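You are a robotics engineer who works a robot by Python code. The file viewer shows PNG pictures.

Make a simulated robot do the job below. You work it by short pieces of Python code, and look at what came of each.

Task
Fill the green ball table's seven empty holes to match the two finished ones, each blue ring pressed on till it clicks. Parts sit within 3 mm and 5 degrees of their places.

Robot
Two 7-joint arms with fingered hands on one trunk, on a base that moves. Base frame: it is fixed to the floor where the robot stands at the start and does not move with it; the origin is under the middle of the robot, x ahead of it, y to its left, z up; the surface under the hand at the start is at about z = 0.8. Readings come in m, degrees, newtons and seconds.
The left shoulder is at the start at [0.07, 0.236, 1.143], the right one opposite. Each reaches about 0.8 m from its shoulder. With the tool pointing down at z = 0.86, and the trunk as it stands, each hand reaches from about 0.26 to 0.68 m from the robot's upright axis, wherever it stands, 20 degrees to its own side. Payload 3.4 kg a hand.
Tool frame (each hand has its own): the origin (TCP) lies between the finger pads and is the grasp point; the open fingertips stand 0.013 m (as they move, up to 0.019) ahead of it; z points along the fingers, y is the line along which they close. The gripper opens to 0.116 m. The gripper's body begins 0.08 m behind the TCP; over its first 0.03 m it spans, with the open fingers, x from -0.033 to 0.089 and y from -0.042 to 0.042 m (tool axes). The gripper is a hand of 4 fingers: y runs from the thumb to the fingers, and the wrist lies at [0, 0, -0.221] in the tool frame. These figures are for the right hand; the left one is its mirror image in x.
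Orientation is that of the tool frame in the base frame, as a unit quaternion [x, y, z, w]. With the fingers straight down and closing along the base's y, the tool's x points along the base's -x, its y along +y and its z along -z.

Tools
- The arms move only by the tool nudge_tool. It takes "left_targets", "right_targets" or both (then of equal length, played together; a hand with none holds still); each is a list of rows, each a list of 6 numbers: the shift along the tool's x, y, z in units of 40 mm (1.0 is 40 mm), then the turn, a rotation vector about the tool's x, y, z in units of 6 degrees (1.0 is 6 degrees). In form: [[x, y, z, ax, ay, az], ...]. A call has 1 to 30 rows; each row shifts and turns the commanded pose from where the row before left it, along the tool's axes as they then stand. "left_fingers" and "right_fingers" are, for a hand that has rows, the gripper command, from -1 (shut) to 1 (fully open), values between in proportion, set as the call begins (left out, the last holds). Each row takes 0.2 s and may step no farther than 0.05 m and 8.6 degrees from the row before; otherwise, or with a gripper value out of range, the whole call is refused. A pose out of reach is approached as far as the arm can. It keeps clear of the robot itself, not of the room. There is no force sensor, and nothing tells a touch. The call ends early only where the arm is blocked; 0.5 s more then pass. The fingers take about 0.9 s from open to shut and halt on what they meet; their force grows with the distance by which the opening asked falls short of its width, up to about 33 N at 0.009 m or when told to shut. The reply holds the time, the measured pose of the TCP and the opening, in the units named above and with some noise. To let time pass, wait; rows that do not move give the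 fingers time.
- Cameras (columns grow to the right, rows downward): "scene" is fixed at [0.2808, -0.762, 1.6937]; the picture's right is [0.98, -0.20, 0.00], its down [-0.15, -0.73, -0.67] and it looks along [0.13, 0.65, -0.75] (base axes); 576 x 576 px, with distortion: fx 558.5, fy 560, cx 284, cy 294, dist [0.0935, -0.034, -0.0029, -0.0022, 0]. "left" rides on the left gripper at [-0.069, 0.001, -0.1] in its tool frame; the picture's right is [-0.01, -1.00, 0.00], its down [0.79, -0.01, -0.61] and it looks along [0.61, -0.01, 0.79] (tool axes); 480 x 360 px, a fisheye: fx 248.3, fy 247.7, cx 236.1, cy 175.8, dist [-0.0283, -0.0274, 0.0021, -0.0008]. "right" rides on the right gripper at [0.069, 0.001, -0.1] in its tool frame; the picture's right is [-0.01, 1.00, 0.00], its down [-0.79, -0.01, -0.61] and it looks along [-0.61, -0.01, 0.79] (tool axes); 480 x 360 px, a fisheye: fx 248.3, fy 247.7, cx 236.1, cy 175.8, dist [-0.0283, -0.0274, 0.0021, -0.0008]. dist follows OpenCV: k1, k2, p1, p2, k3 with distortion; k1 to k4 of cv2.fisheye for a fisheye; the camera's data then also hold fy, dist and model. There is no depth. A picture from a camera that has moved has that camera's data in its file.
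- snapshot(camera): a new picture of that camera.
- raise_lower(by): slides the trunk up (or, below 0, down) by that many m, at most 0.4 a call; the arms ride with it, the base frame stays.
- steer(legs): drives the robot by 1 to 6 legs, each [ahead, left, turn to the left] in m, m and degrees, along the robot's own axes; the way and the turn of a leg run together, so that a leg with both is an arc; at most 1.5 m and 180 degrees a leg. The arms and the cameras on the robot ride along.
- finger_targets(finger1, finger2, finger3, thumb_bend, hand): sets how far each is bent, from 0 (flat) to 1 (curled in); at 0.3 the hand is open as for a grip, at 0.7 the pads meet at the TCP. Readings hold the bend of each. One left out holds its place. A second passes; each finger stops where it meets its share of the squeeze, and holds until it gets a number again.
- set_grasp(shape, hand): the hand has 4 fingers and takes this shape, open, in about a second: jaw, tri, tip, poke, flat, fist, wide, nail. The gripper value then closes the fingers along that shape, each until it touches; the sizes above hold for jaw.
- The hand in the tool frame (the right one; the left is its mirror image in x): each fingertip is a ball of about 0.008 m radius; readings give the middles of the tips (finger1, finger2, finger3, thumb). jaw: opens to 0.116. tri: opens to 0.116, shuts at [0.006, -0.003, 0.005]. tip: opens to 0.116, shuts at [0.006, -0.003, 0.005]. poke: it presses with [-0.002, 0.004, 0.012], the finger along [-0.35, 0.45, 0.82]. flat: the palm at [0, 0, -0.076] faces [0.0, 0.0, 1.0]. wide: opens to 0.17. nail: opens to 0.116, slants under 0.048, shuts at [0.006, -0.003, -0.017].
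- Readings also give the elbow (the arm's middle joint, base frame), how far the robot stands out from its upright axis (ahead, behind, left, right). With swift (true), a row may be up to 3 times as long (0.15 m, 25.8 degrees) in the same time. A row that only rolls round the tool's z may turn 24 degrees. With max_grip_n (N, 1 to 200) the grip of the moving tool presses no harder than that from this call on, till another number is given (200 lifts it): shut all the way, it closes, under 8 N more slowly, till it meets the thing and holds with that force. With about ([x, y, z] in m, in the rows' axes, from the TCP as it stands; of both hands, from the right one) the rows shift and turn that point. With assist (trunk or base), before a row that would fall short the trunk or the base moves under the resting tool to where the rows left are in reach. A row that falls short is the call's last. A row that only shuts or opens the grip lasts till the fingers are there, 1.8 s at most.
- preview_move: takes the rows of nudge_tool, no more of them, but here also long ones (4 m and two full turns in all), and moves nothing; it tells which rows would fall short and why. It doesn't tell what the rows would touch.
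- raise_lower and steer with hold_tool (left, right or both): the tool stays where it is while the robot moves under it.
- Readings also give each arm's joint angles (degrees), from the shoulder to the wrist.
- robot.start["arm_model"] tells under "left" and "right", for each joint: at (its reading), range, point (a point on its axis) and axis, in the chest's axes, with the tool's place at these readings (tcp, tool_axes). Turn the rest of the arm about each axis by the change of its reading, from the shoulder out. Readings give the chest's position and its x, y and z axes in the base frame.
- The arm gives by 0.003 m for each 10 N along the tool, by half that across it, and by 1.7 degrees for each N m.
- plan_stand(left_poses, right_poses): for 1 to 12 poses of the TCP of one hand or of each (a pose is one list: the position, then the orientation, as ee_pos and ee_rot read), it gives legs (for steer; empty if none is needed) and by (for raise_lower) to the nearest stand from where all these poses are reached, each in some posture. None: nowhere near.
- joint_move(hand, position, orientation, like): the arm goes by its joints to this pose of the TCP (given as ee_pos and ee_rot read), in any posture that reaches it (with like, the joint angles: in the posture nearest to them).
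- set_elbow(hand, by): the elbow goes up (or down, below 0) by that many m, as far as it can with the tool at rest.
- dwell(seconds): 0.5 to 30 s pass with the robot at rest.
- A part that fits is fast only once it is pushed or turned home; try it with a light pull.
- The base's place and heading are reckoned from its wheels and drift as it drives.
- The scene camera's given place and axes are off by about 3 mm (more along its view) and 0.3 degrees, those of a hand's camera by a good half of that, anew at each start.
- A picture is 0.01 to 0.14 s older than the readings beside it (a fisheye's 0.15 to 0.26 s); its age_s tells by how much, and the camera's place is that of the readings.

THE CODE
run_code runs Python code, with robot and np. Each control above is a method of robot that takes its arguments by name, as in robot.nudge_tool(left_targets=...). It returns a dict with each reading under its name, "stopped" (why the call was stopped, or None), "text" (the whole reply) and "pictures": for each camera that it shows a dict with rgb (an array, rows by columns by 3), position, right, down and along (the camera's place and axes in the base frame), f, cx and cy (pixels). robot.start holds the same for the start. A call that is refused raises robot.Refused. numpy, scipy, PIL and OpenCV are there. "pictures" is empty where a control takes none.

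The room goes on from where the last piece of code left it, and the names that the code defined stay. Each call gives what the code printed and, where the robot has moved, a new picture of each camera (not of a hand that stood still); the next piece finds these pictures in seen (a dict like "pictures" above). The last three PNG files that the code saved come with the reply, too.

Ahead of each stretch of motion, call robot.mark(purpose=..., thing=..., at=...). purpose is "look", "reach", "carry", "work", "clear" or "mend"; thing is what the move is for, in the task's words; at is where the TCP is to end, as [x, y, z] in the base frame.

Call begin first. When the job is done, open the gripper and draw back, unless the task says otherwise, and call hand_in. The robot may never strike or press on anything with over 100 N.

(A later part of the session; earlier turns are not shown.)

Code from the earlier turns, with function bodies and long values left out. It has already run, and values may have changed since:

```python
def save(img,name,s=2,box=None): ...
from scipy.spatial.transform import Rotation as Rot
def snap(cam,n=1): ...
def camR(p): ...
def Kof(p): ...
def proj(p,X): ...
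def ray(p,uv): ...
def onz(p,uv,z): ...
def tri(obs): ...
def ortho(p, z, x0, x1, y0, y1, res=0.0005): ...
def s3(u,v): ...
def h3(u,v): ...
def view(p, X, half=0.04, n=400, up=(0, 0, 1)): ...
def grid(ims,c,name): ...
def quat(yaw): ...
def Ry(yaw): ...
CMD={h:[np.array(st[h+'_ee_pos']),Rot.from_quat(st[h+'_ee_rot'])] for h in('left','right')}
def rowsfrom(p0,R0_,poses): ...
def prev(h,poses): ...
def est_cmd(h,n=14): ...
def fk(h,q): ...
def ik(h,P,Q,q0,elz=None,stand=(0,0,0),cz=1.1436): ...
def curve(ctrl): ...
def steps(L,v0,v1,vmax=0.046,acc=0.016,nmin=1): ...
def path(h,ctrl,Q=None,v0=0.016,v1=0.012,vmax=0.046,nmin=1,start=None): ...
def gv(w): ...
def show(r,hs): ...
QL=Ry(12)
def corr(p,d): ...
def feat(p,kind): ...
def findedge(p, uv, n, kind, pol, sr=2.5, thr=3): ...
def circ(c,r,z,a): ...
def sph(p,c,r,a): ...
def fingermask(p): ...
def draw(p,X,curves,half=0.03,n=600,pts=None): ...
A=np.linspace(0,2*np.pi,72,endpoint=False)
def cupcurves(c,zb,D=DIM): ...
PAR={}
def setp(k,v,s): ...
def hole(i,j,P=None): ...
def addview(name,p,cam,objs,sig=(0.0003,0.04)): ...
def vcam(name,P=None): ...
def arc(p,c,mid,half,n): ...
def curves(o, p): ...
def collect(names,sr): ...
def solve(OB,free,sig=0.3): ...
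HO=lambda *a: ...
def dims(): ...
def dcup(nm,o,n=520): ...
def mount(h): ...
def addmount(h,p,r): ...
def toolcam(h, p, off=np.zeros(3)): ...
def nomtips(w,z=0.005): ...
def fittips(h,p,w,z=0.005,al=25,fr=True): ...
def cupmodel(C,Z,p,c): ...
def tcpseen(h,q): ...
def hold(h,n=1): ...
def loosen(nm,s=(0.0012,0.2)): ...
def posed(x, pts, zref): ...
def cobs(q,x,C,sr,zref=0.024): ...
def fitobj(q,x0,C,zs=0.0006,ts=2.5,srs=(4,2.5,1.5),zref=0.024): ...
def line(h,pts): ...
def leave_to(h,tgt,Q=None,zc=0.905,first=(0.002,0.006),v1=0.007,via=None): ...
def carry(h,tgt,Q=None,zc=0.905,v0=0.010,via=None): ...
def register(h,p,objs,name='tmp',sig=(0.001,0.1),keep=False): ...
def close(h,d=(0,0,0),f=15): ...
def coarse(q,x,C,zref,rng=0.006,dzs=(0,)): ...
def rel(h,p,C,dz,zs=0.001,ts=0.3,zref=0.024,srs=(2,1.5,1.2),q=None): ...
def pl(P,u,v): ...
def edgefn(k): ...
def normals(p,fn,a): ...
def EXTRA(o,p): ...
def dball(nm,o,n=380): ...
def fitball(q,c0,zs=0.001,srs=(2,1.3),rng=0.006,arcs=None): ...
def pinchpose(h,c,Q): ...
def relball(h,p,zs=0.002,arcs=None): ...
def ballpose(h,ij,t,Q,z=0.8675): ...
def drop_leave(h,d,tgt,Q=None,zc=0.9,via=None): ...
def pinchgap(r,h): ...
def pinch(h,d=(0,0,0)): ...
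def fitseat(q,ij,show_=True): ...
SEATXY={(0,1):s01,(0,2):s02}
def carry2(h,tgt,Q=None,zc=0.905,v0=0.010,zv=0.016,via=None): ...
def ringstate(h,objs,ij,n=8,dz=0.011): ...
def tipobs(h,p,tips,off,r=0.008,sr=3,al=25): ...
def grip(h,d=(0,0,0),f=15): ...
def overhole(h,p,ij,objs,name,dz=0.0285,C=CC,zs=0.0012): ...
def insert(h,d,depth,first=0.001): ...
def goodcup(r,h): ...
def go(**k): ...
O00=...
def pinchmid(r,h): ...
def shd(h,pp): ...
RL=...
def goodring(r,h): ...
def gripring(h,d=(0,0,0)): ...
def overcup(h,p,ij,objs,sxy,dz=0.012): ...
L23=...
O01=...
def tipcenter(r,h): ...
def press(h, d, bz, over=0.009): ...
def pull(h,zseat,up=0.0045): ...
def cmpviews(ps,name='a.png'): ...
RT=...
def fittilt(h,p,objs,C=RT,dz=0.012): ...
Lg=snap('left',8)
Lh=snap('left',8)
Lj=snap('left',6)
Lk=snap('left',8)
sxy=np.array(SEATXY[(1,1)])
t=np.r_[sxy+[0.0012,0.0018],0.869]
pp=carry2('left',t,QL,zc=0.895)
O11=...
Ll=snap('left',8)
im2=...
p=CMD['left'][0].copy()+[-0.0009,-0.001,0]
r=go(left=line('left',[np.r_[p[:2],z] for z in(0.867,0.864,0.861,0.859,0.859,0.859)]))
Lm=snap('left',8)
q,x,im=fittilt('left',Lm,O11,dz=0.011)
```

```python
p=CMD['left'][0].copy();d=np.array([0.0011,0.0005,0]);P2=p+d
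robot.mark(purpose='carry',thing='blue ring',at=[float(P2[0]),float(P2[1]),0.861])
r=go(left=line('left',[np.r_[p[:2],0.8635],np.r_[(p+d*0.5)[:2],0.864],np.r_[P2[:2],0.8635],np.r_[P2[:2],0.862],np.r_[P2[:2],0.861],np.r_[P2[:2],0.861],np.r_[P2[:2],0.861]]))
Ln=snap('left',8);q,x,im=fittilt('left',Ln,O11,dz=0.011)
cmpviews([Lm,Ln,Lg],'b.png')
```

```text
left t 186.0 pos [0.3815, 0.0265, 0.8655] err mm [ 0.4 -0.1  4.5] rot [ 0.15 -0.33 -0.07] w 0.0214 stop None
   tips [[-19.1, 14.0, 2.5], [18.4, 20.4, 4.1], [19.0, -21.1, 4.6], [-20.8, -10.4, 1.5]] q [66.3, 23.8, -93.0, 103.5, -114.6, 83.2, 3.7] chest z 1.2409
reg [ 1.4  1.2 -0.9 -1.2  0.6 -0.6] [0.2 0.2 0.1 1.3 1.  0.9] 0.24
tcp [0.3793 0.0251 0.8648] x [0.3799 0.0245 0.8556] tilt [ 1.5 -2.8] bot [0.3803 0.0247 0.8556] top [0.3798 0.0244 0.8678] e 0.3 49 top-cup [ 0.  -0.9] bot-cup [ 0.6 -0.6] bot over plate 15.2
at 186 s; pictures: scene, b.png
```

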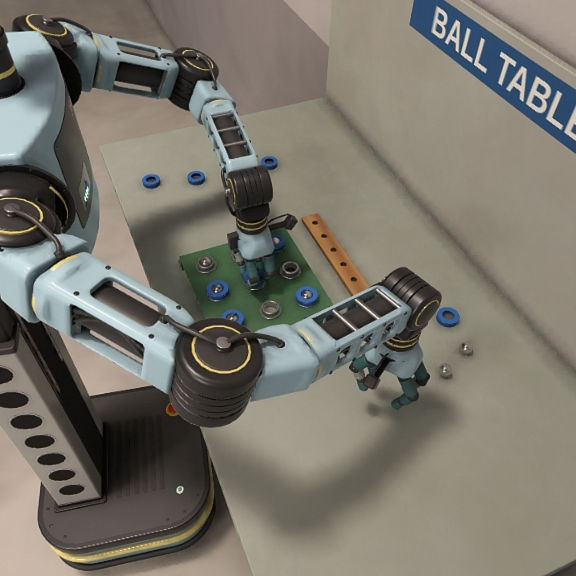

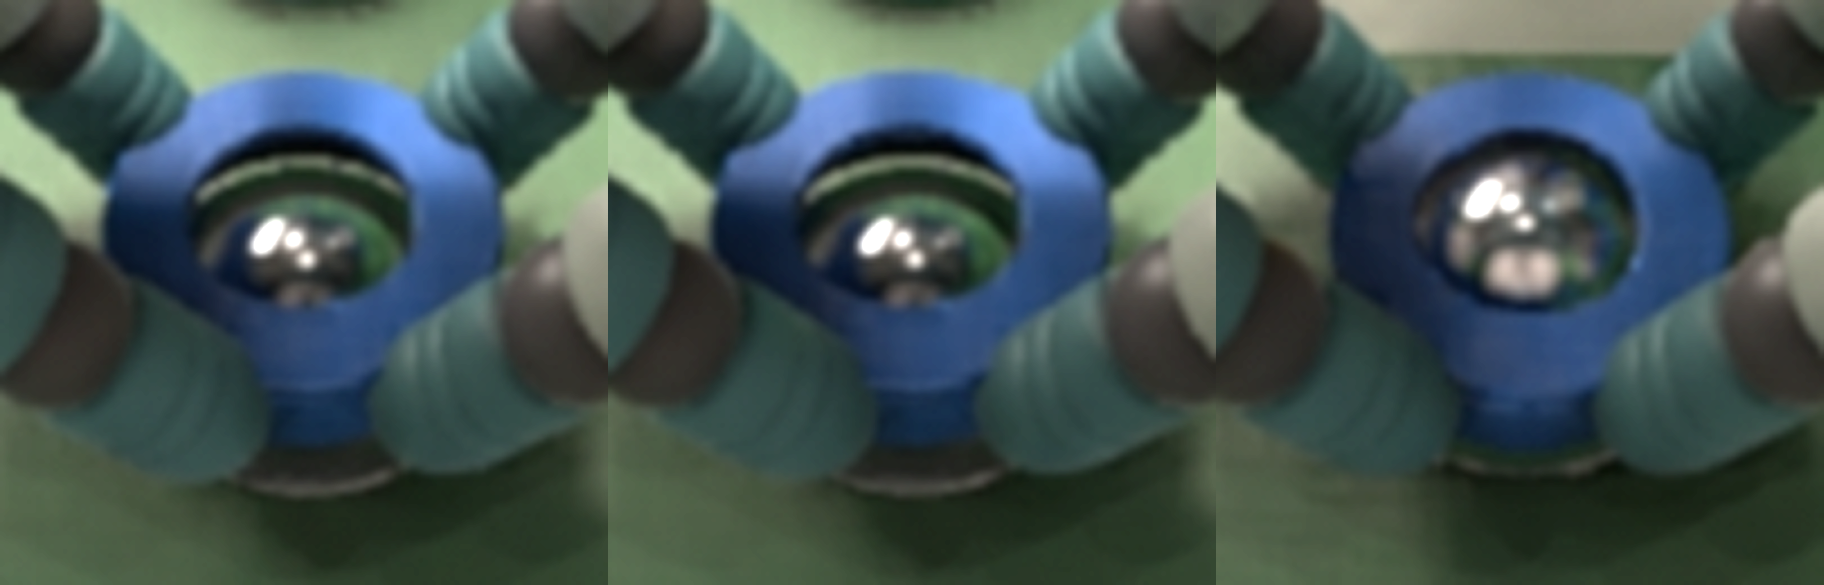

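```python
p=CMD['left'][0].copy();P2=p+[0.0005,-0.0002,0]
robot.mark(purpose='mend',thing='blue ring',at=[float(P2[0]),float(P2[1]),0.861])
r=go(left=line('left',[np.r_[p[:2],0.865]]+[np.r_[P2[:2],z] for z in(0.8675,0.8675,0.8675)]))
Lo=snap('left',8);q,x,im=fittilt('left',Lo,O11,dz=0.011)
cmpviews([Ll,Ln,Lo],'b.png')
```

```text
left t 187.5 pos [0.3816, 0.0275, 0.8673] err mm [-0.   1.1 -0.2] rot [-0.01  0.11 -0.18] w 0.0216 stop None
   tips [[-19.1, 14.0, 2.5], [18.4, 20.4, 4.1], [19.0, -21.1, 4.6], [-19.9, -11.8, 2.5]] q [66.5, 23.9, -92.8, 103.6, -114.0, 83.4, 3.4] chest z 1.2417
reg [ 0.6  0.9  0.9 -0.8  0.3 -0.4] [0.2 0.2 0.1 1.3 1.  0.9] 0.19
tcp [0.3803 0.025  0.8666] x [0.3811 0.0244 0.8573] tilt [ 1.  -2.2] bot [0.3814 0.0246 0.8573] top [0.381  0.0244 0.8695] e 0.32 50 top-cup [ 1.2 -1. ] bot-cup [ 1.7 -0.8] bot over plate 16.9
at 188 s; pictures: scene, b.png
```

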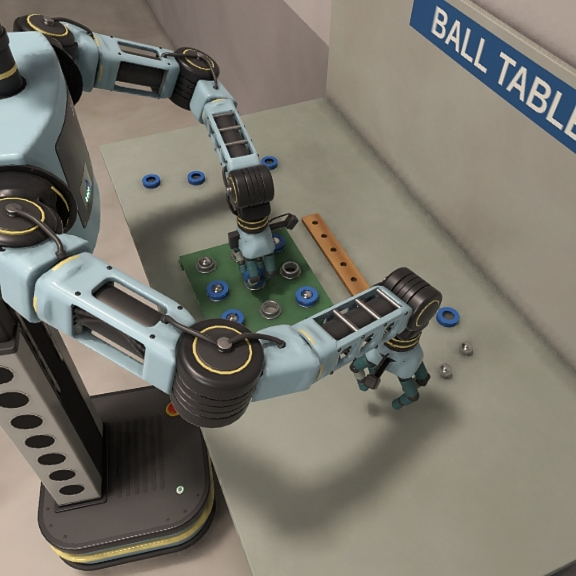

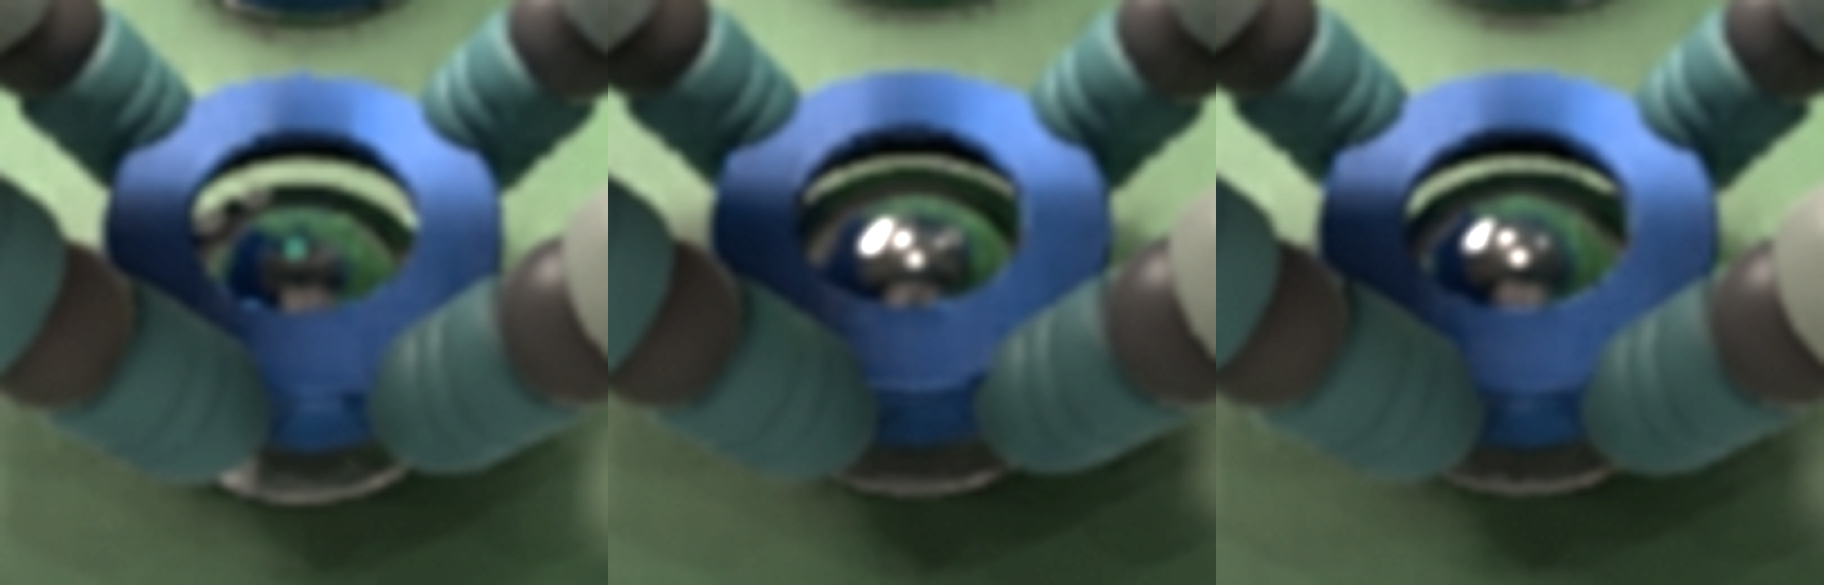

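```python
p=CMD['left'][0].copy();P2=p+[0.0,0.0008,0]
robot.mark(purpose='carry',thing='blue ring',at=[float(P2[0]),float(P2[1]),0.8615])
r=go(left=line('left',[np.r_[P2[:2],z] for z in(0.8672,0.8655,0.8635,0.8615,0.8615,0.8615)]))
Lp=snap('left',8);q,x,im=fittilt('left',Lp,O11,dz=0.011)
cmpviews([Lo,Lp,Lg],'b.png')
```

```text
left t 189.7 pos [0.3828, 0.0268, 0.8648] err mm [ 1.2 -0.4  3.3] rot [ 0.25 -0.2  -0.18] w 0.0209 stop None
   tips [[-18.9, 13.2, 2.7], [18.4, 20.4, 4.1], [19.2, -22.0, 3.5], [-19.2, -13.2, 2.7]] q [66.4, 23.7, -92.9, 103.1, -114.3, 83.3, 3.2] chest z 1.2416
reg [ 1.4  2.   1.  -1.6  1.1 -0.1] [0.2 0.2 0.1 1.2 1.  0.9] 0.17
tcp [0.3805 0.0254 0.865 ] x [0.3808 0.0239 0.8554] tilt [3.4 0.5] bot [0.3807 0.0245 0.8554] top [0.3808 0.0238 0.8676] e 0.38 47 top-cup [ 1.1 -1.6] bot-cup [ 1.  -0.9] bot over plate 15.0
at 190 s; pictures: scene, b.png
```

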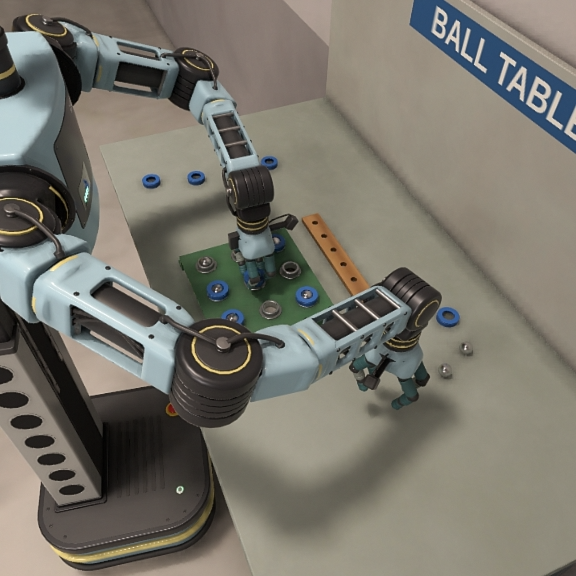

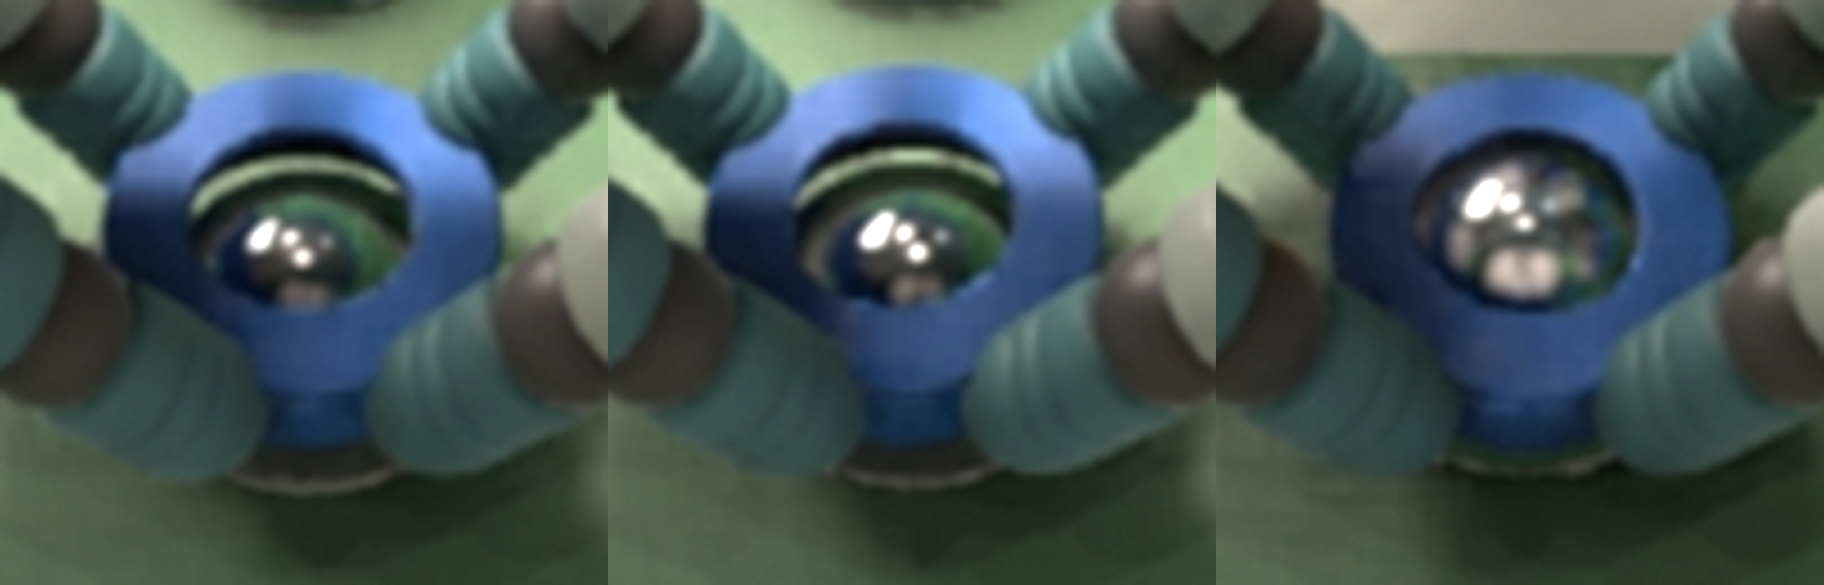

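```python
p=CMD['left'][0].copy();P2=p+[0.0,0.0011,0]
robot.mark(purpose='mend',thing='blue ring',at=[float(P2[0]),float(P2[1]),0.8615])
r=go(left=line('left',[np.r_[p[:2],0.8655]]+[np.r_[P2[:2],z] for z in(0.8672,0.8672,0.8672)]))
Lq=snap('left',8);q,x,im=fittilt('left',Lq,O11,dz=0.011)
cmpviews([Lo,Lp,Lq],'b.png')
```

```text
left t 191.2 pos [0.3817, 0.0277, 0.8662] err mm [ 0.1 -0.6 -1. ] rot [-0.01  0.11 -0.18] w 0.0217 stop None
   tips [[-18.9, 13.2, 2.7], [18.4, 20.4, 4.1], [19.2, -22.0, 3.5], [-19.2, -13.2, 2.7]] q [66.4, 24.3, -92.8, 103.9, -114.2, 83.2, 3.4] chest z 1.2414
reg [ 1.9  0.4  0.4 -0.8 -0.1 -0.1] [0.2 0.2 0.1 1.3 1.  0.9] 0.21
tcp [0.38   0.0269 0.8656] x [0.3803 0.0256 0.856 ] tilt [ 1.4 -0.5] bot [0.3803 0.0258 0.856 ] top [0.3802 0.0255 0.8682] e 0.34 50 top-cup [0.5 0.2] bot-cup [0.6 0.5] bot over plate 15.7
at 191 s; pictures: scene, b.png
```

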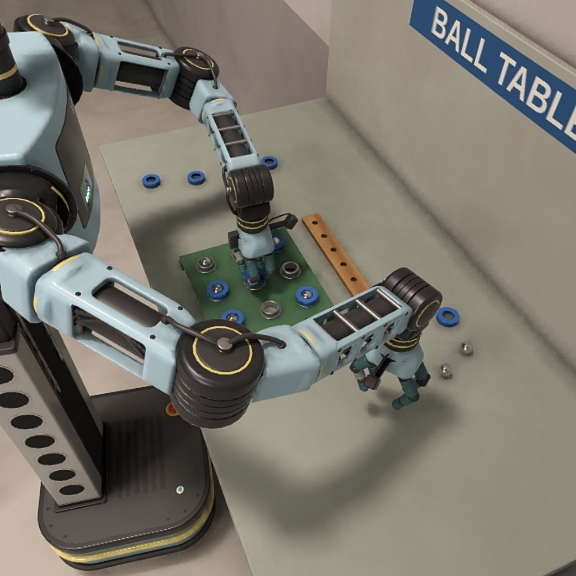

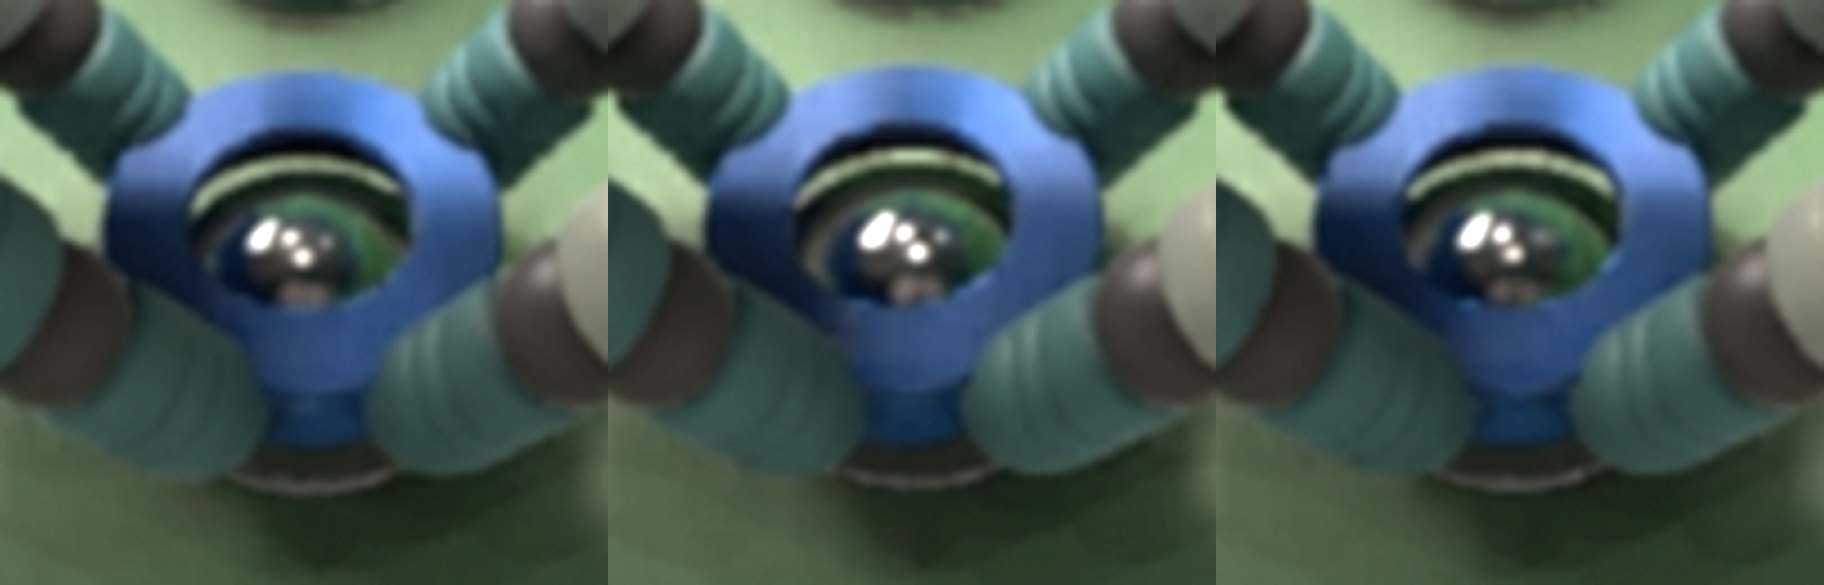

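```python
p=CMD['left'][0].copy();P2=p+[0.0008,-0.0001,0]
robot.mark(purpose='carry',thing='blue ring',at=[float(P2[0]),float(P2[1]),0.862])
r=go(left=line('left',[np.r_[P2[:2],z] for z in(0.8673,0.8668,0.8655,0.8635,0.862,0.862,0.862)]))
Lr=snap('left',8);q,x,im=fittilt('left',Lr,O11,dz=0.011)
cmpviews([Lq,Lr,Lg],'b.png')
```

```text
left t 193.3 pos [0.3838, 0.0272, 0.8604] err mm [ 1.4 -1.  -1.6] rot [-0.01  0.11 -0.18] w 0.0217 stop None
   tips [[-18.9, 13.2, 2.7], [18.4, 20.4, 4.1], [19.2, -22.0, 3.5], [-18.9, -12.2, 3.5]] q [66.0, 24.1, -93.1, 103.0, -114.5, 82.7, 2.9] chest z 1.2414
reg [ 1.6  0.6  0.7 -1.2  0.  -0.5] [0.2 0.2 0.1 1.3 0.9 0.9] 0.21
tcp [0.3815 0.027  0.8607] x [0.3821 0.0258 0.8516] tilt [ 2.1 -0.2] bot [0.3822 0.0262 0.8516] top [0.3821 0.0257 0.8638] e 0.26 50 top-cup [2.4 0.4] bot-cup [2.4 0.8] bot over plate 11.3
at 193 s; pictures: scene, left, b.png
```

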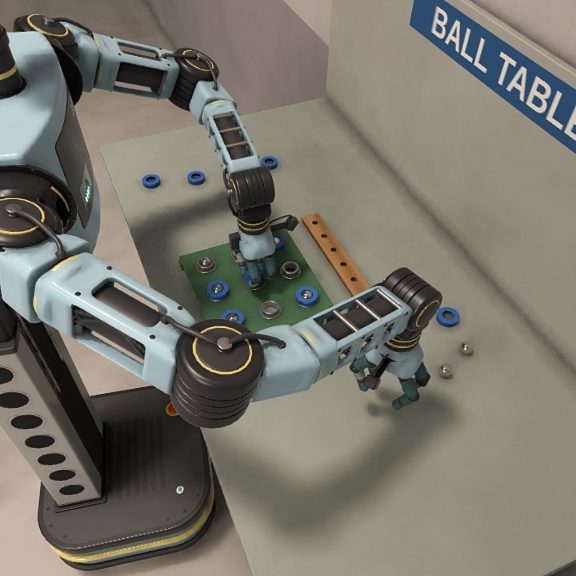

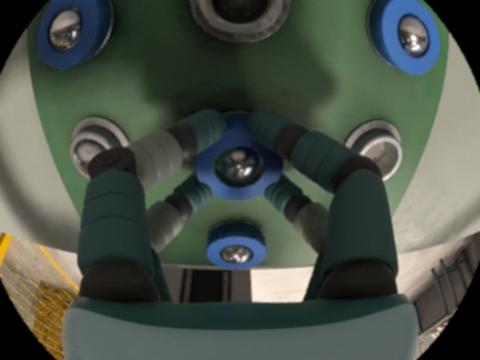

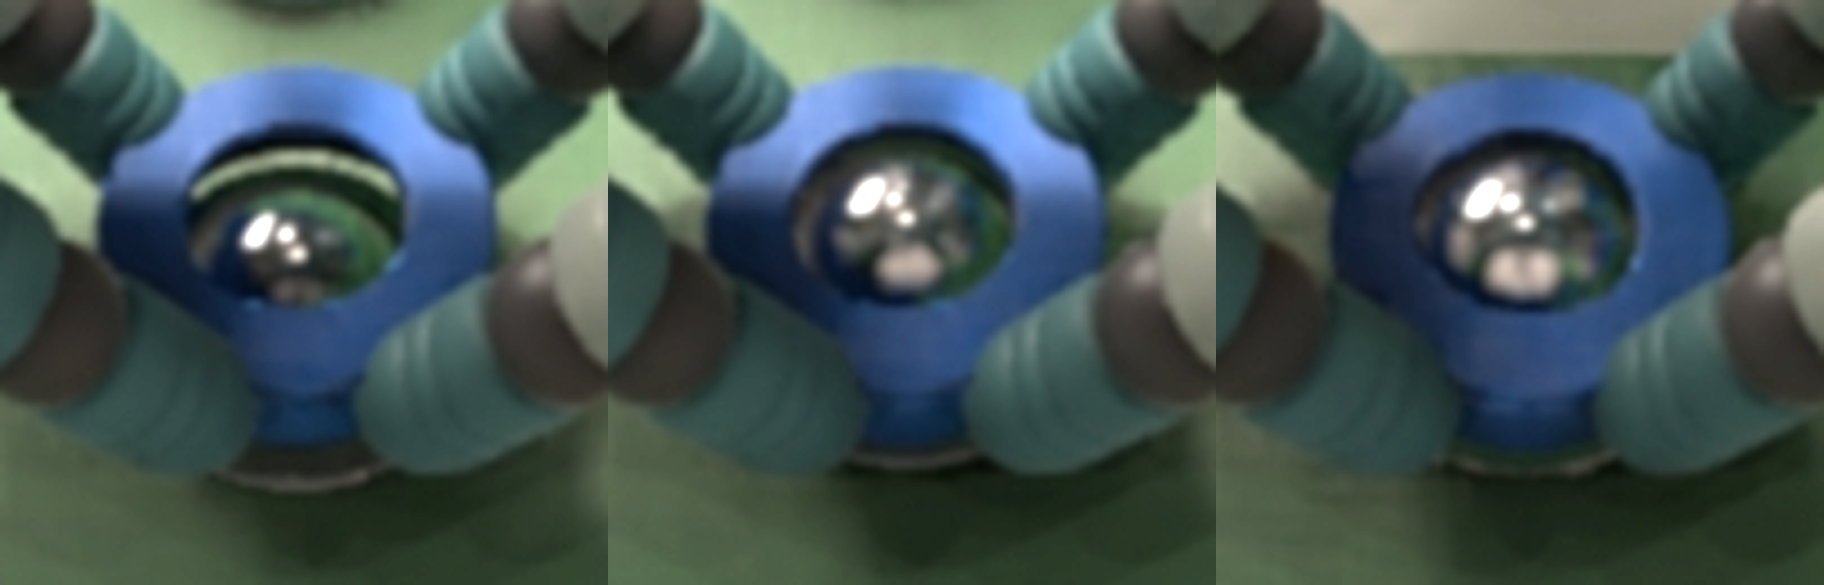

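```python
p=CMD['left'][0].copy()+[-0.0003,0,0]
robot.mark(purpose='work',thing='blue ring',at=[float(v) for v in np.r_[p[:2],0.856]])
r=go(left=line('left',[np.r_[p[:2],z] for z in(0.859,0.856,0.853,0.8505,0.8485,0.8485,0.8485)]))
Ls=snap('left',8);q,x,im=fittilt('left',Ls,O11,dz=0.010)
cmpviews([Lr,Ls,Lh],'b.png')
```

```text
left t 194.8 pos [0.3821, 0.0275, 0.8562] err mm [-0.  -0.7  7.7] rot [ 0.02 -0.23 -0.18] w 0.0223 stop None
   tips [[-18.9, 13.2, 2.7], [18.4, 20.4, 4.1], [19.2, -21.0, 3.3], [-19.9, -12.5, 1.8]] q [65.5, 23.6, -93.5, 101.8, -115.1, 82.0, 2.5] chest z 1.2416
reg [ 0.6  0.6  1.  -1.1 -0.  -1.1] [0.2 0.2 0.1 1.2 0.8 0.9] 0.16
tcp [0.3815 0.0264 0.8551] x [0.3819 0.0257 0.8475] tilt [ 1.3 -2.5] bot [0.3823 0.0259 0.8475] top [0.3817 0.0256 0.8597] e 0.37 44 top-cup [2.  0.3] bot-cup [2.5 0.6] bot over plate 7.1
at 195 s; pictures: scene, left, b.png
```

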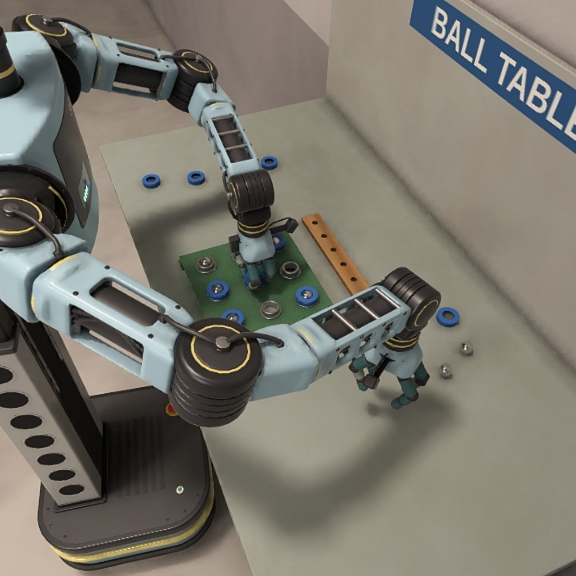

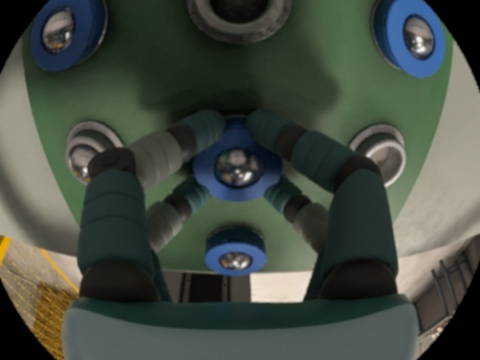

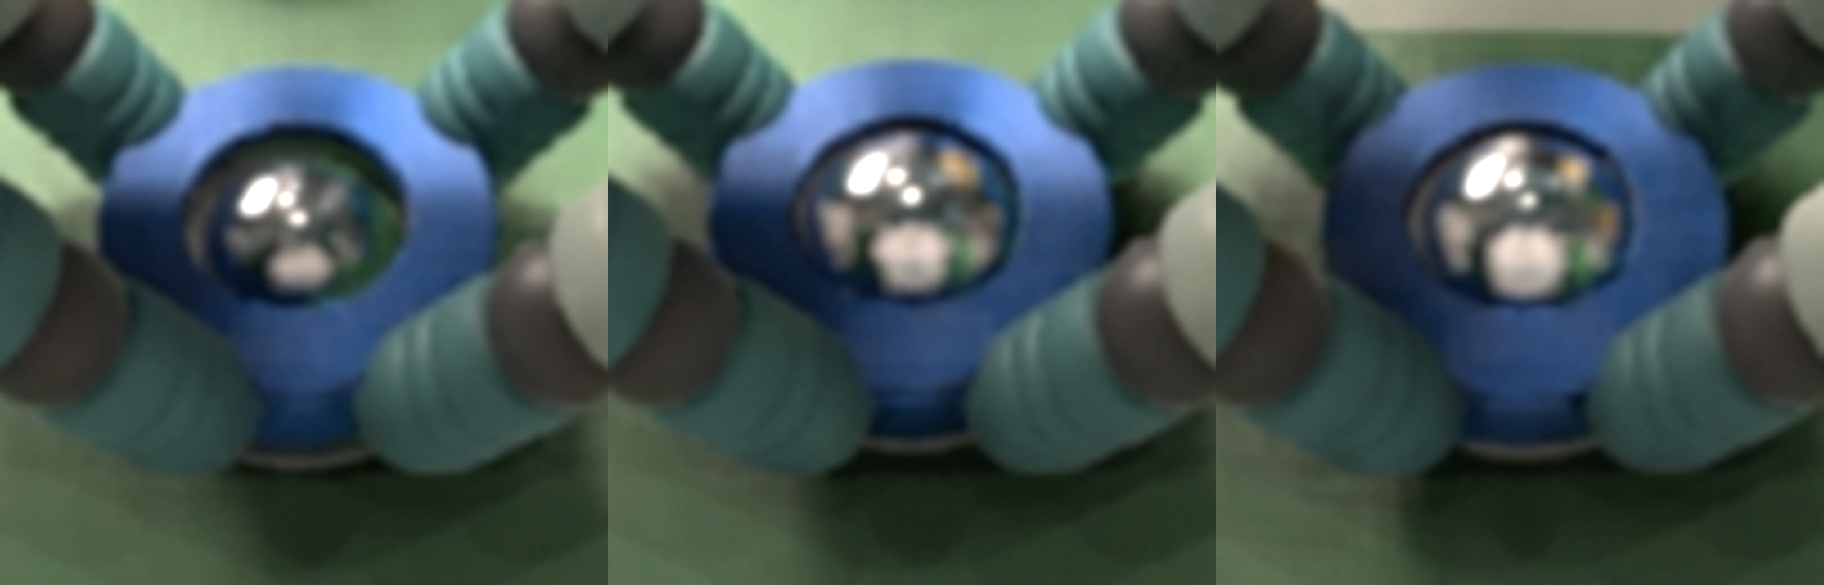

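```python
p=CMD['left'][0].copy()
robot.mark(purpose='work',thing='blue ring',at=[float(p[0]),float(p[1]),0.8605])
r=pull('left',0.8562)
Lt=snap('left',8);q,x,im=fittilt('left',Lt,O11,dz=0.010)
cmpviews([Lr,Ls,Lt],'b.png')
```

```text
left t 195.9 pos [0.3806, 0.0282, 0.8576] err mm [-1.5 -0.  -3.1] rot [-0.    0.   -0.18] w 0.0221 stop None
   tips [[-18.9, 13.2, 2.7], [18.4, 20.4, 4.1], [19.2, -22.3, 4.0], [-20.1, -10.9, 1.9]] q [65.8, 24.0, -93.3, 102.9, -114.8, 82.5, 3.1] chest z 1.2413
reg [ 0.4 -0.4  1.3 -0.9 -0.4  0.3] [0.2 0.2 0.1 1.3 0.9 0.9] 0.27
tcp [0.381  0.0261 0.8578] x [0.381  0.0252 0.8491] tilt [ 0.6 -3.1] bot [0.3815 0.0253 0.8491] top [0.3809 0.0251 0.8613] e 0.26 38 top-cup [ 1.1 -0.2] bot-cup [ 1.8 -0.1] bot over plate 8.7
at 196 s; pictures: scene, left, b.png
```

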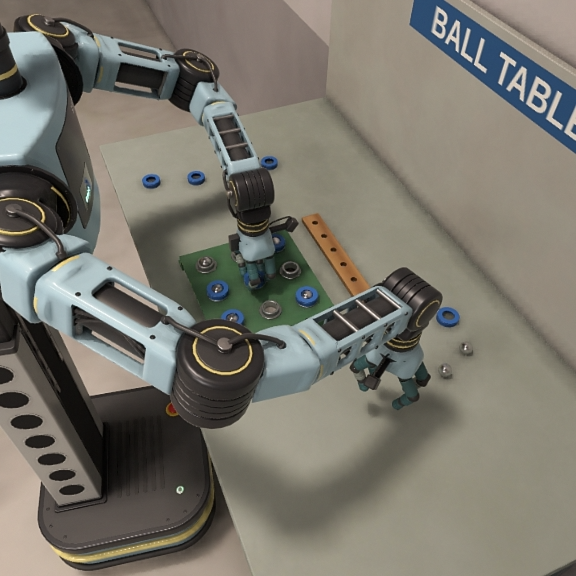

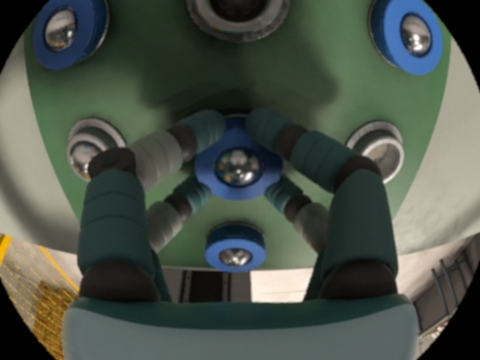

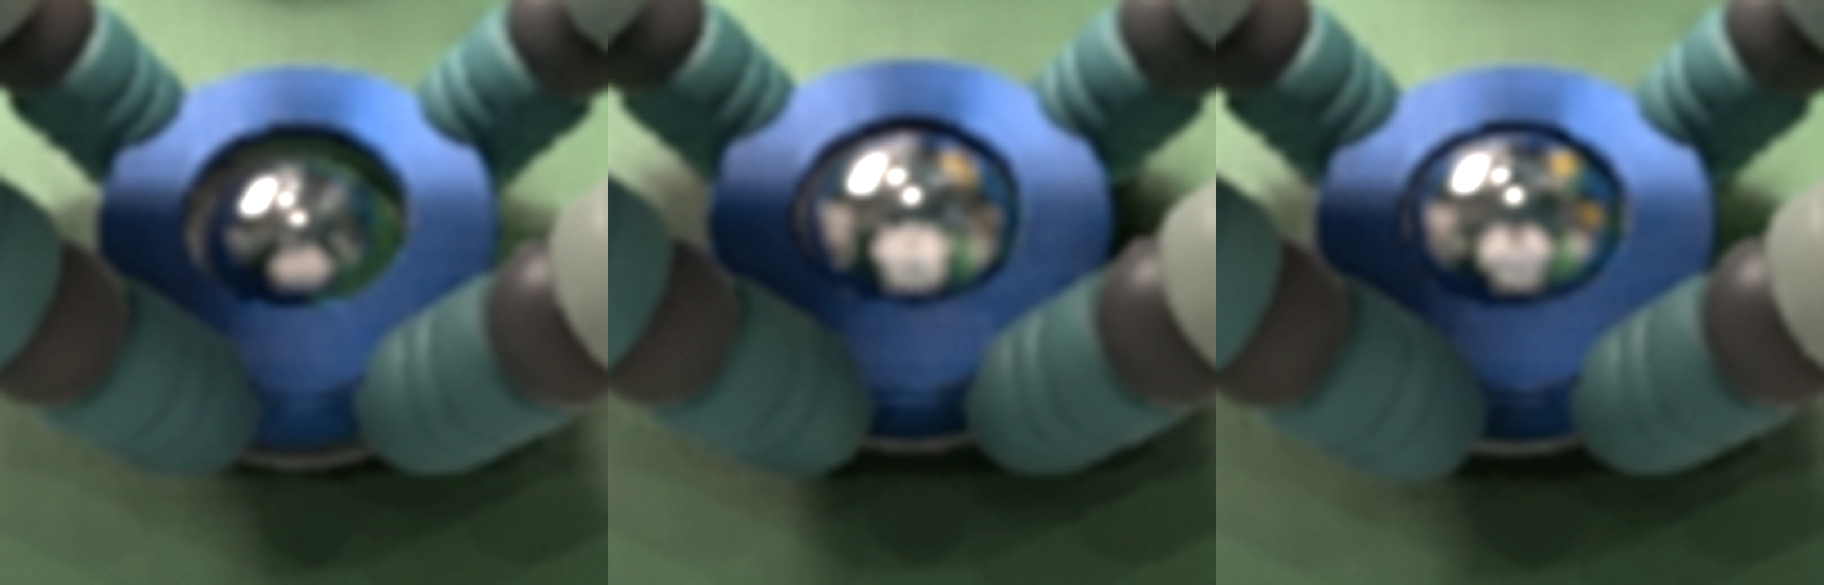

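```python
CUPV={'fl':[dims()['rf'],dims()['hf']-0.0015,0,22,10,'rgb',1],'rim':[dims()['rc'],dims()['hc'],180,28,12,'rgb',1]}
print(dims())
def aim(h,p,objs,sxy,dz=0.0118,C=RT,q=None):
    q=register(h,p,objs) if q is None else q
    P,Q=tcpseen(h,q);x0=np.r_[P[:2],P[2]-dz,0,0];x0[:3]+=coarse(q,x0,C,0.009)
    x,b,im,e=fitobj(q,x0,C,0.00003,4,(2,1.5,1.2),0.009)
    print('tcp',P,'tool',(Q.inv().apply(b-P)*1000).round(1),'tilt',np.degrees(x[3:]).round(1),'bot-cup',((b[:2]-sxy)*1000).round(2),'over plate',round((b[2]-PAR['zp'][0])*1000,1),'e',round(e,2))
    return q,x,b,im
ims=[]
for nm,p,O,s in[('L23',L23,O01,np.array([0.3018,0.0091])),('Ll',Ll,O11,sxy),('Lo',Lo,O11,sxy),('Lq',Lq,O11,sxy)]:
    print(nm);q,x,b,im=aim('left',p,O,s)
    D=dims();z0=PAR['zp'][0]-0.0166
    ims.append(np.clip(draw(q,np.r_[s,0.858],[circ(s,D['rf'],z0+D['hf'],A),circ(s,D['rf'],z0+0.0166,A),circ(s,D['rc'],z0+D['hc'],A),circ(s,D['ri'],z0+D['hc'],A)],half=0.032,n=640)*1.8,0,255).astype(np.uint8))
grid(ims,2,'a.png')
```

```text
{'zb': np.float64(0.8018790764438226), 'zp': np.float64(0.8403841842607471), 'rh': np.float64(0.018476189116886636), 'Rr': np.float64(0.02163310773959584), 'hr': np.float64(0.012168706339344812), 'ra': np.float64(0.0118597078440766), 'rf': np.float64(0.02268388798195957), 'hf': np.float64(0.01918563629890273), 'rc': np.float64(0.01766785168566708), 'hc': np.float64(0.02797797159486146), 'ri': np.float64(0.013669585336690496), 'hfl': np.float64(0.011), 'rb': np.float64(0.012502563785087942), 'rbody': np.float64(0.0175)}
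L23
reg [-0.4  1.5 -0.3 -1.4  0.9  0.9] [0.2 0.2 0.1 1.3 1.1 0.9] 0.27
tcp [0.3014 0.0102 0.8729] tool [ 0.2 -0.7 11.8] tilt [ 1.2 -1.2] bot-cup [-0.53  0.34] over plate 20.7 e 0.35
Ll
reg [ 0.2  1.4 -1.9 -1.2 -1.3 -0.1] [0.2 0.2 0.1 1.3 1.  0.9] 0.23
tcp [0.3798 0.0265 0.869 ] tool [ 0.7 -0.5 11.8] tilt [ 0.6 -0.7] bot-cup [-0.5   0.56] over plate 16.8 e 0.5
Lo
reg [ 0.6  0.9  0.9 -0.8  0.3 -0.4] [0.2 0.2 0.1 1.3 1.  0.9] 0.19
tcp [0.3803 0.025  0.8666] tool [ 1.2 -0.6 11.8] tilt [-0.  -0.7] bot-cup [-0.51 -1.08] over plate 14.4 e 0.27
Lq
reg [ 1.9  0.4  0.4 -0.8 -0.1 -0.1] [0.2 0.2 0.1 1.3 1.  0.9] 0.21
tcp [0.38   0.0269 0.8656] tool [ 1.9 -1.1 11.8] tilt [0.5 0.9] bot-cup [-1.38  0.06] over plate 13.4 e 0.5
at 196 s; pictures: a.png
```

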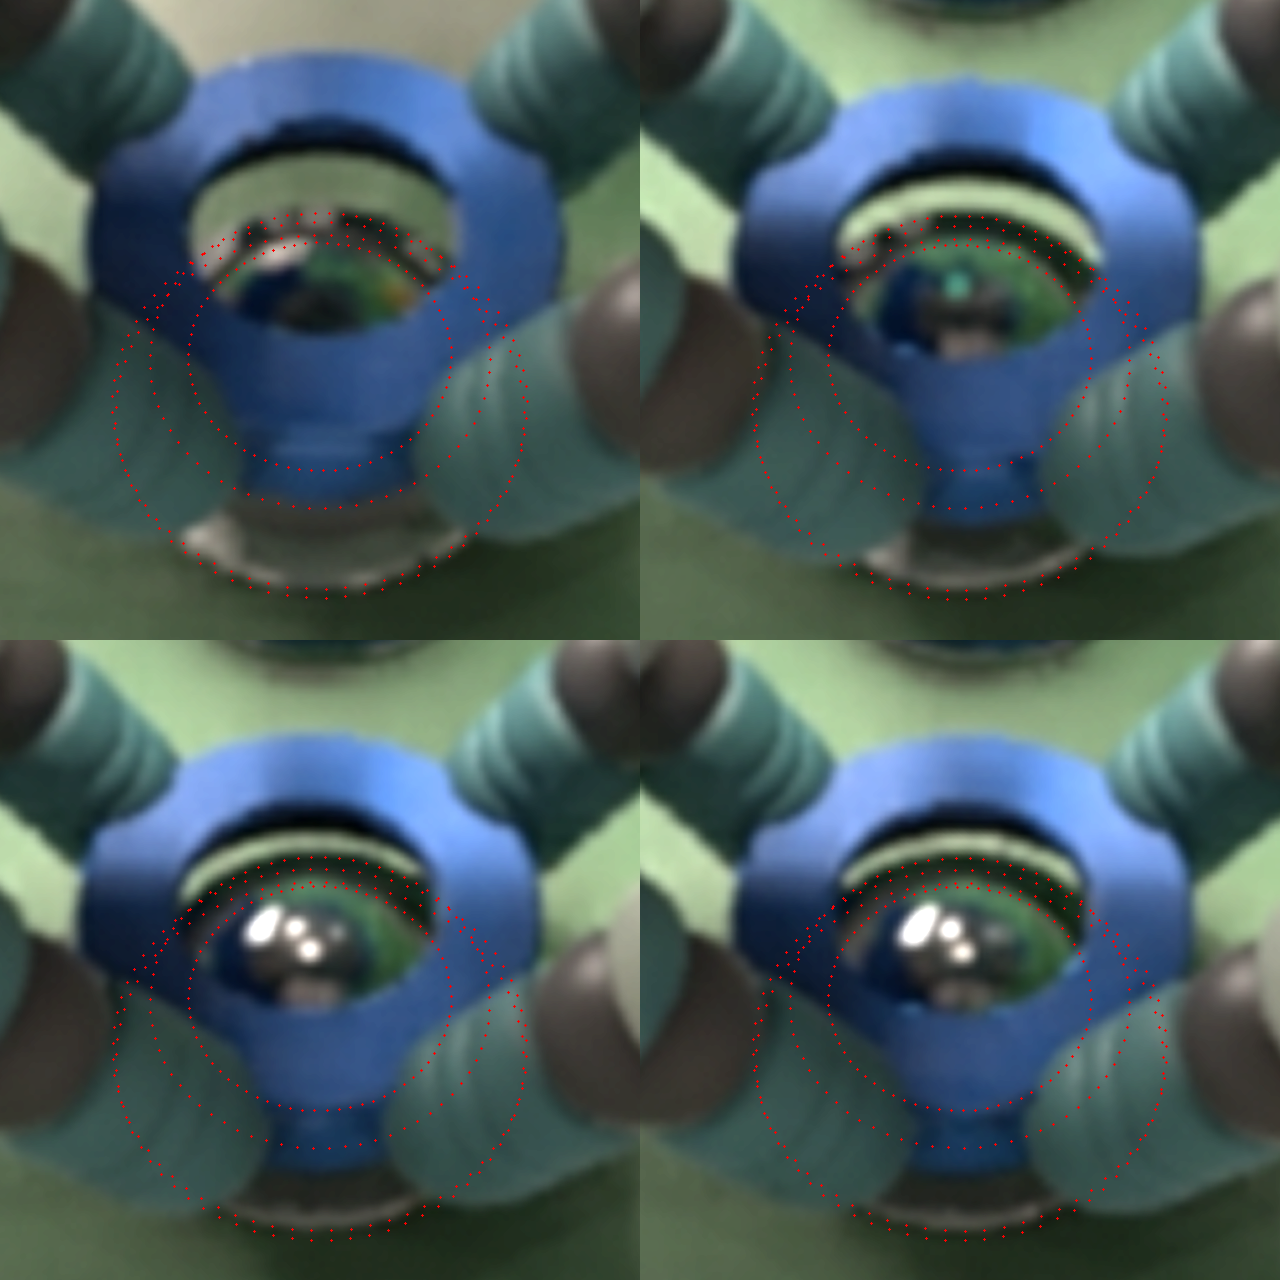

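```python
p=CMD['left'][0].copy()
robot.mark(purpose='work',thing='blue ring',at=[float(p[0]),float(p[1]),0.8545])
r=go(left=line('left',[np.r_[p[:2],z] for z in(0.8575,0.8545)]))
tE=np.r_[PAR['ringE'][:2]+[0.002,0.0012],0.8150]
QE=quat(35);QE=QE if isinstance(QE,Rot) else Rot.from_quat(QE)
pp=hold('left',2)+leave_to('left',tE,QE,zc=0.893,via=[0.31,0.30,0.893]);pp+= [pp[-1]]
print(len(pp),shd('left',pp));print(np.array([x[0] for x in pp]).round(3))
print(prev(left=pp) if False else robot.preview_move(left_targets=rowsfrom(*CMD['left'],pp))['text'][:600])
```

```text
left t 196.6 pos [0.3838, 0.0293, 0.8544] err mm [ 1.7  1.1 -0.1] rot [-0.    0.   -0.18] w 0.0221 stop None
   tips [[-18.9, 13.2, 2.7], [18.4, 20.4, 4.1], [19.2, -22.3, 4.0], [-20.1, -10.9, 1.9]] q [65.6, 23.9, -93.4, 102.3, -114.9, 82.1, 2.7] chest z 1.2416
20 (np.float64(0.261), np.float64(0.408))
[[0.382 0.028 0.854]
 [0.382 0.028 0.854]
 [0.382 0.028 0.856]
 [0.382 0.028 0.86 ]
 [0.38  0.036 0.875]
 [0.372 0.066 0.886]
 [0.361 0.108 0.891]
 [0.35  0.15  0.893]
 [0.338 0.192 0.893]
 [0.325 0.233 0.893]
 [0.308 0.274 0.893]
 [0.289 0.313 0.893]
 [0.266 0.351 0.893]
 [0.24  0.385 0.893]
 [0.212 0.419 0.891]
 [0.186 0.451 0.879]
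 [0.183 0.455 0.844]
 [0.183 0.455 0.822]
 [0.183 0.455 0.815]
 [0.183 0.455 0.815]]
every row is in reach
left fingertips at the last pose, as now bent (base frame): [[0.192, 0.477, 0.811], [0.157, 0.46, 0.81], [0.181, 0.426, 0.81], [0.206, 0.457, 0.812]]
at 197 s; pictures: scene, left
```

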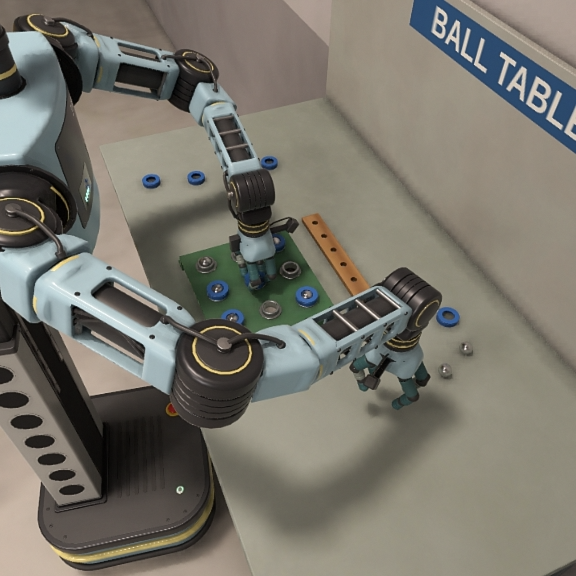

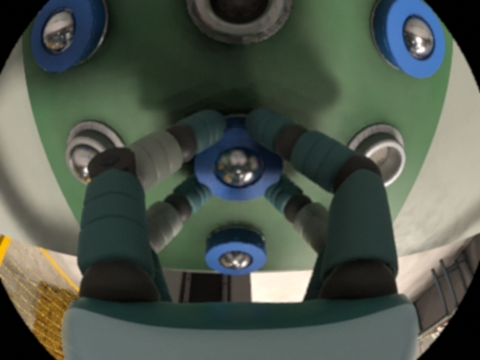

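```python
robot.mark(purpose='reach',thing='blue ring',at=[float(v) for v in tE])
r=go(left=pp,lw=0.045)
Lu=snap('left',6);x,b,P,im=rel('left',Lu,RL,0.0125,zs=0.0008,ts=0.5,zref=0.009);save(im,'a.png',1)
```

```text
left t 202.3 pos [0.1824, 0.4554, 0.814] err mm [-0.5  0.7 -1. ] rot [-0.07  0.22 -0.09] w 0.0451 stop None
   tips [[-18.7, 30.8, 5.3], [19.5, 30.1, 4.7], [18.4, -31.4, 5.0], [-18.4, -30.4, 4.5]] q [57.3, 111.5, -112.9, 123.8, -115.4, 40.0, -33.4] chest z 1.2446
rel mm [  1.3  -0.2 -10.2] tool [-1.  -1.  10.2] tilt [ 0.1 -0.1] world [0.1837 0.4544 0.8036] e 0.44
at 202 s; pictures: scene, left, a.png
```

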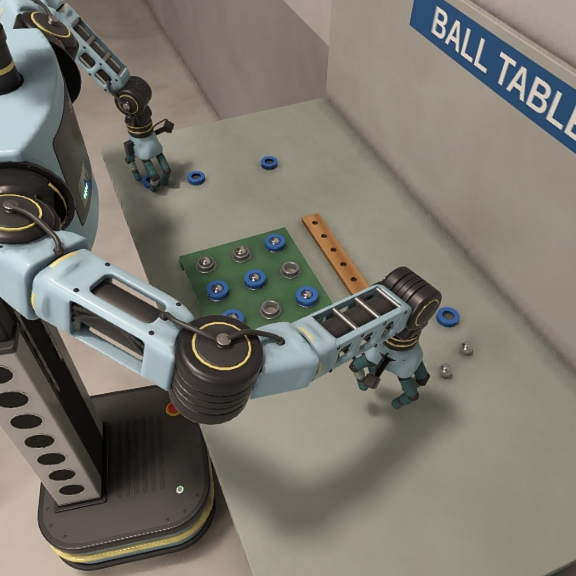

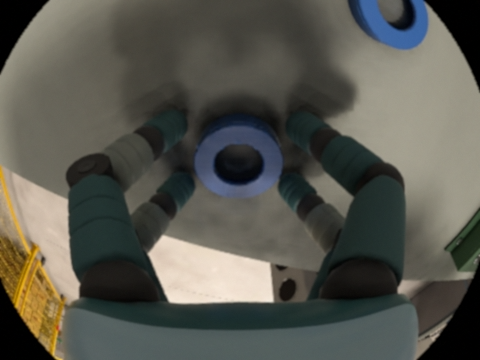

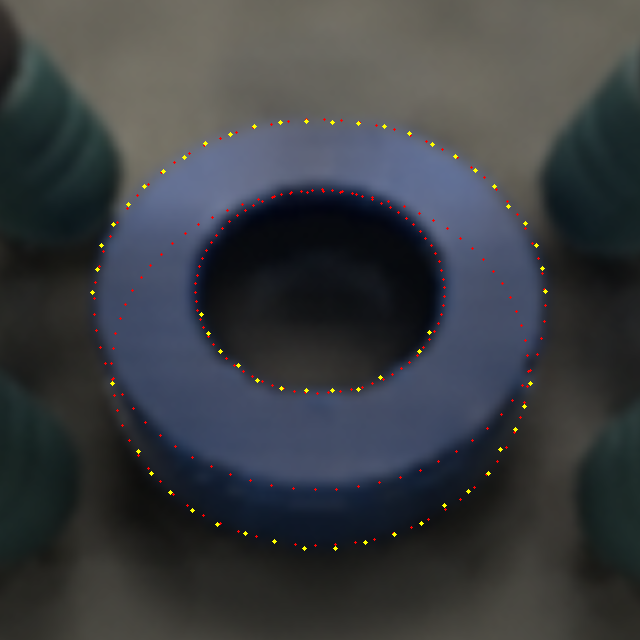

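```python
r=gripring('left');print(tipcenter(r,'left'))
Lv=snap('left',6);qq=corr(Lv,PAR['left']);_,x,b,im=aim('left',Lv,None,PAR['ringE'][:2],dz=0.0112,q=qq);save(im,'b.png',1)
tips=np.abs(np.array(r['left_fingertips'])[:,1])
print(O00)
if 0.0155<tips.mean()<0.0215 and np.abs(np.degrees(x[3:])).max()<3:
    sxy=np.array(SEATXY[(0,0)])
    t=np.r_[sxy+[0.0018,0.0015],0.868]
    pp=carry2('left',t,QL,zc=0.890,via=[0.30,0.31,0.89]);print(len(pp),shd('left',pp));print(np.array([x[0] for x in pp]).round(3))
    assert shd('left',pp)[0]>=0.238
    robot.mark(purpose='carry',thing='blue ring',at=[float(v) for v in t])
    r=go(left=pp);print(tipcenter(r,'left'))
    Lw=snap('left',8)
```

```text
left t 204.0 pos [0.184, 0.4561, 0.8129] err mm [ 1.1  1.4 -2.1] rot [-0.14  0.07 -0.09] w 0.025 stop None
   tips [[-18.5, 17.6, 4.5], [18.7, 19.4, 3.4], [18.9, -19.8, 3.4], [-18.9, -17.0, 2.9]] q [57.4, 111.3, -112.9, 123.7, -115.3, 40.0, -33.5] chest z 1.2445
[ 0.0012 -0.0001  0.0264]
tcp [0.1844 0.4552 0.8137] tool [-0.3 -0.8 11.2] tilt [-1.  -0.3] bot-cup [4.22 1.17] over plate -37.9 e 0.4
[('edge', 3, -0.12, 0.0), ('edge', 0, 0.05, 0.12), ('edge', 0, -0.13, -0.06), 'ringA', 'ringE', ('done', 0, 2), ('seat', 1, 2), ('seat', 1, 1), ('seat', 1, 0)]
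15 (np.float64(0.261), np.float64(0.316))
[[0.183 0.454 0.825]
 [0.188 0.448 0.849]
 [0.208 0.424 0.874]
 [0.235 0.39  0.884]
 [0.261 0.354 0.887]
 [0.28  0.313 0.889]
 [0.291 0.269 0.89 ]
 [0.294 0.225 0.891]
 [0.292 0.18  0.892]
 [0.29  0.135 0.892]
 [0.287 0.099 0.89 ]
 [0.287 0.094 0.873]
 [0.287 0.094 0.868]
 [0.287 0.094 0.868]
 [0.287 0.094 0.868]]
left t 207.6 pos [0.2872, 0.0941, 0.868] err mm [ 0.  -0.3  0. ] rot [-0.11 -0.01  0.06] w 0.0245 stop None
   tips [[-18.5, 17.6, 4.5], [19.1, 18.9, 4.7], [19.1, -19.0, 4.2], [-18.9, -17.0, 2.9]] q [62.6, 41.5, -97.9, 129.5, -122.7, 83.6, 13.3] chest z 1.2434
[0.001  0.     0.0262]
at 208 s; pictures: scene, left, b.png
```

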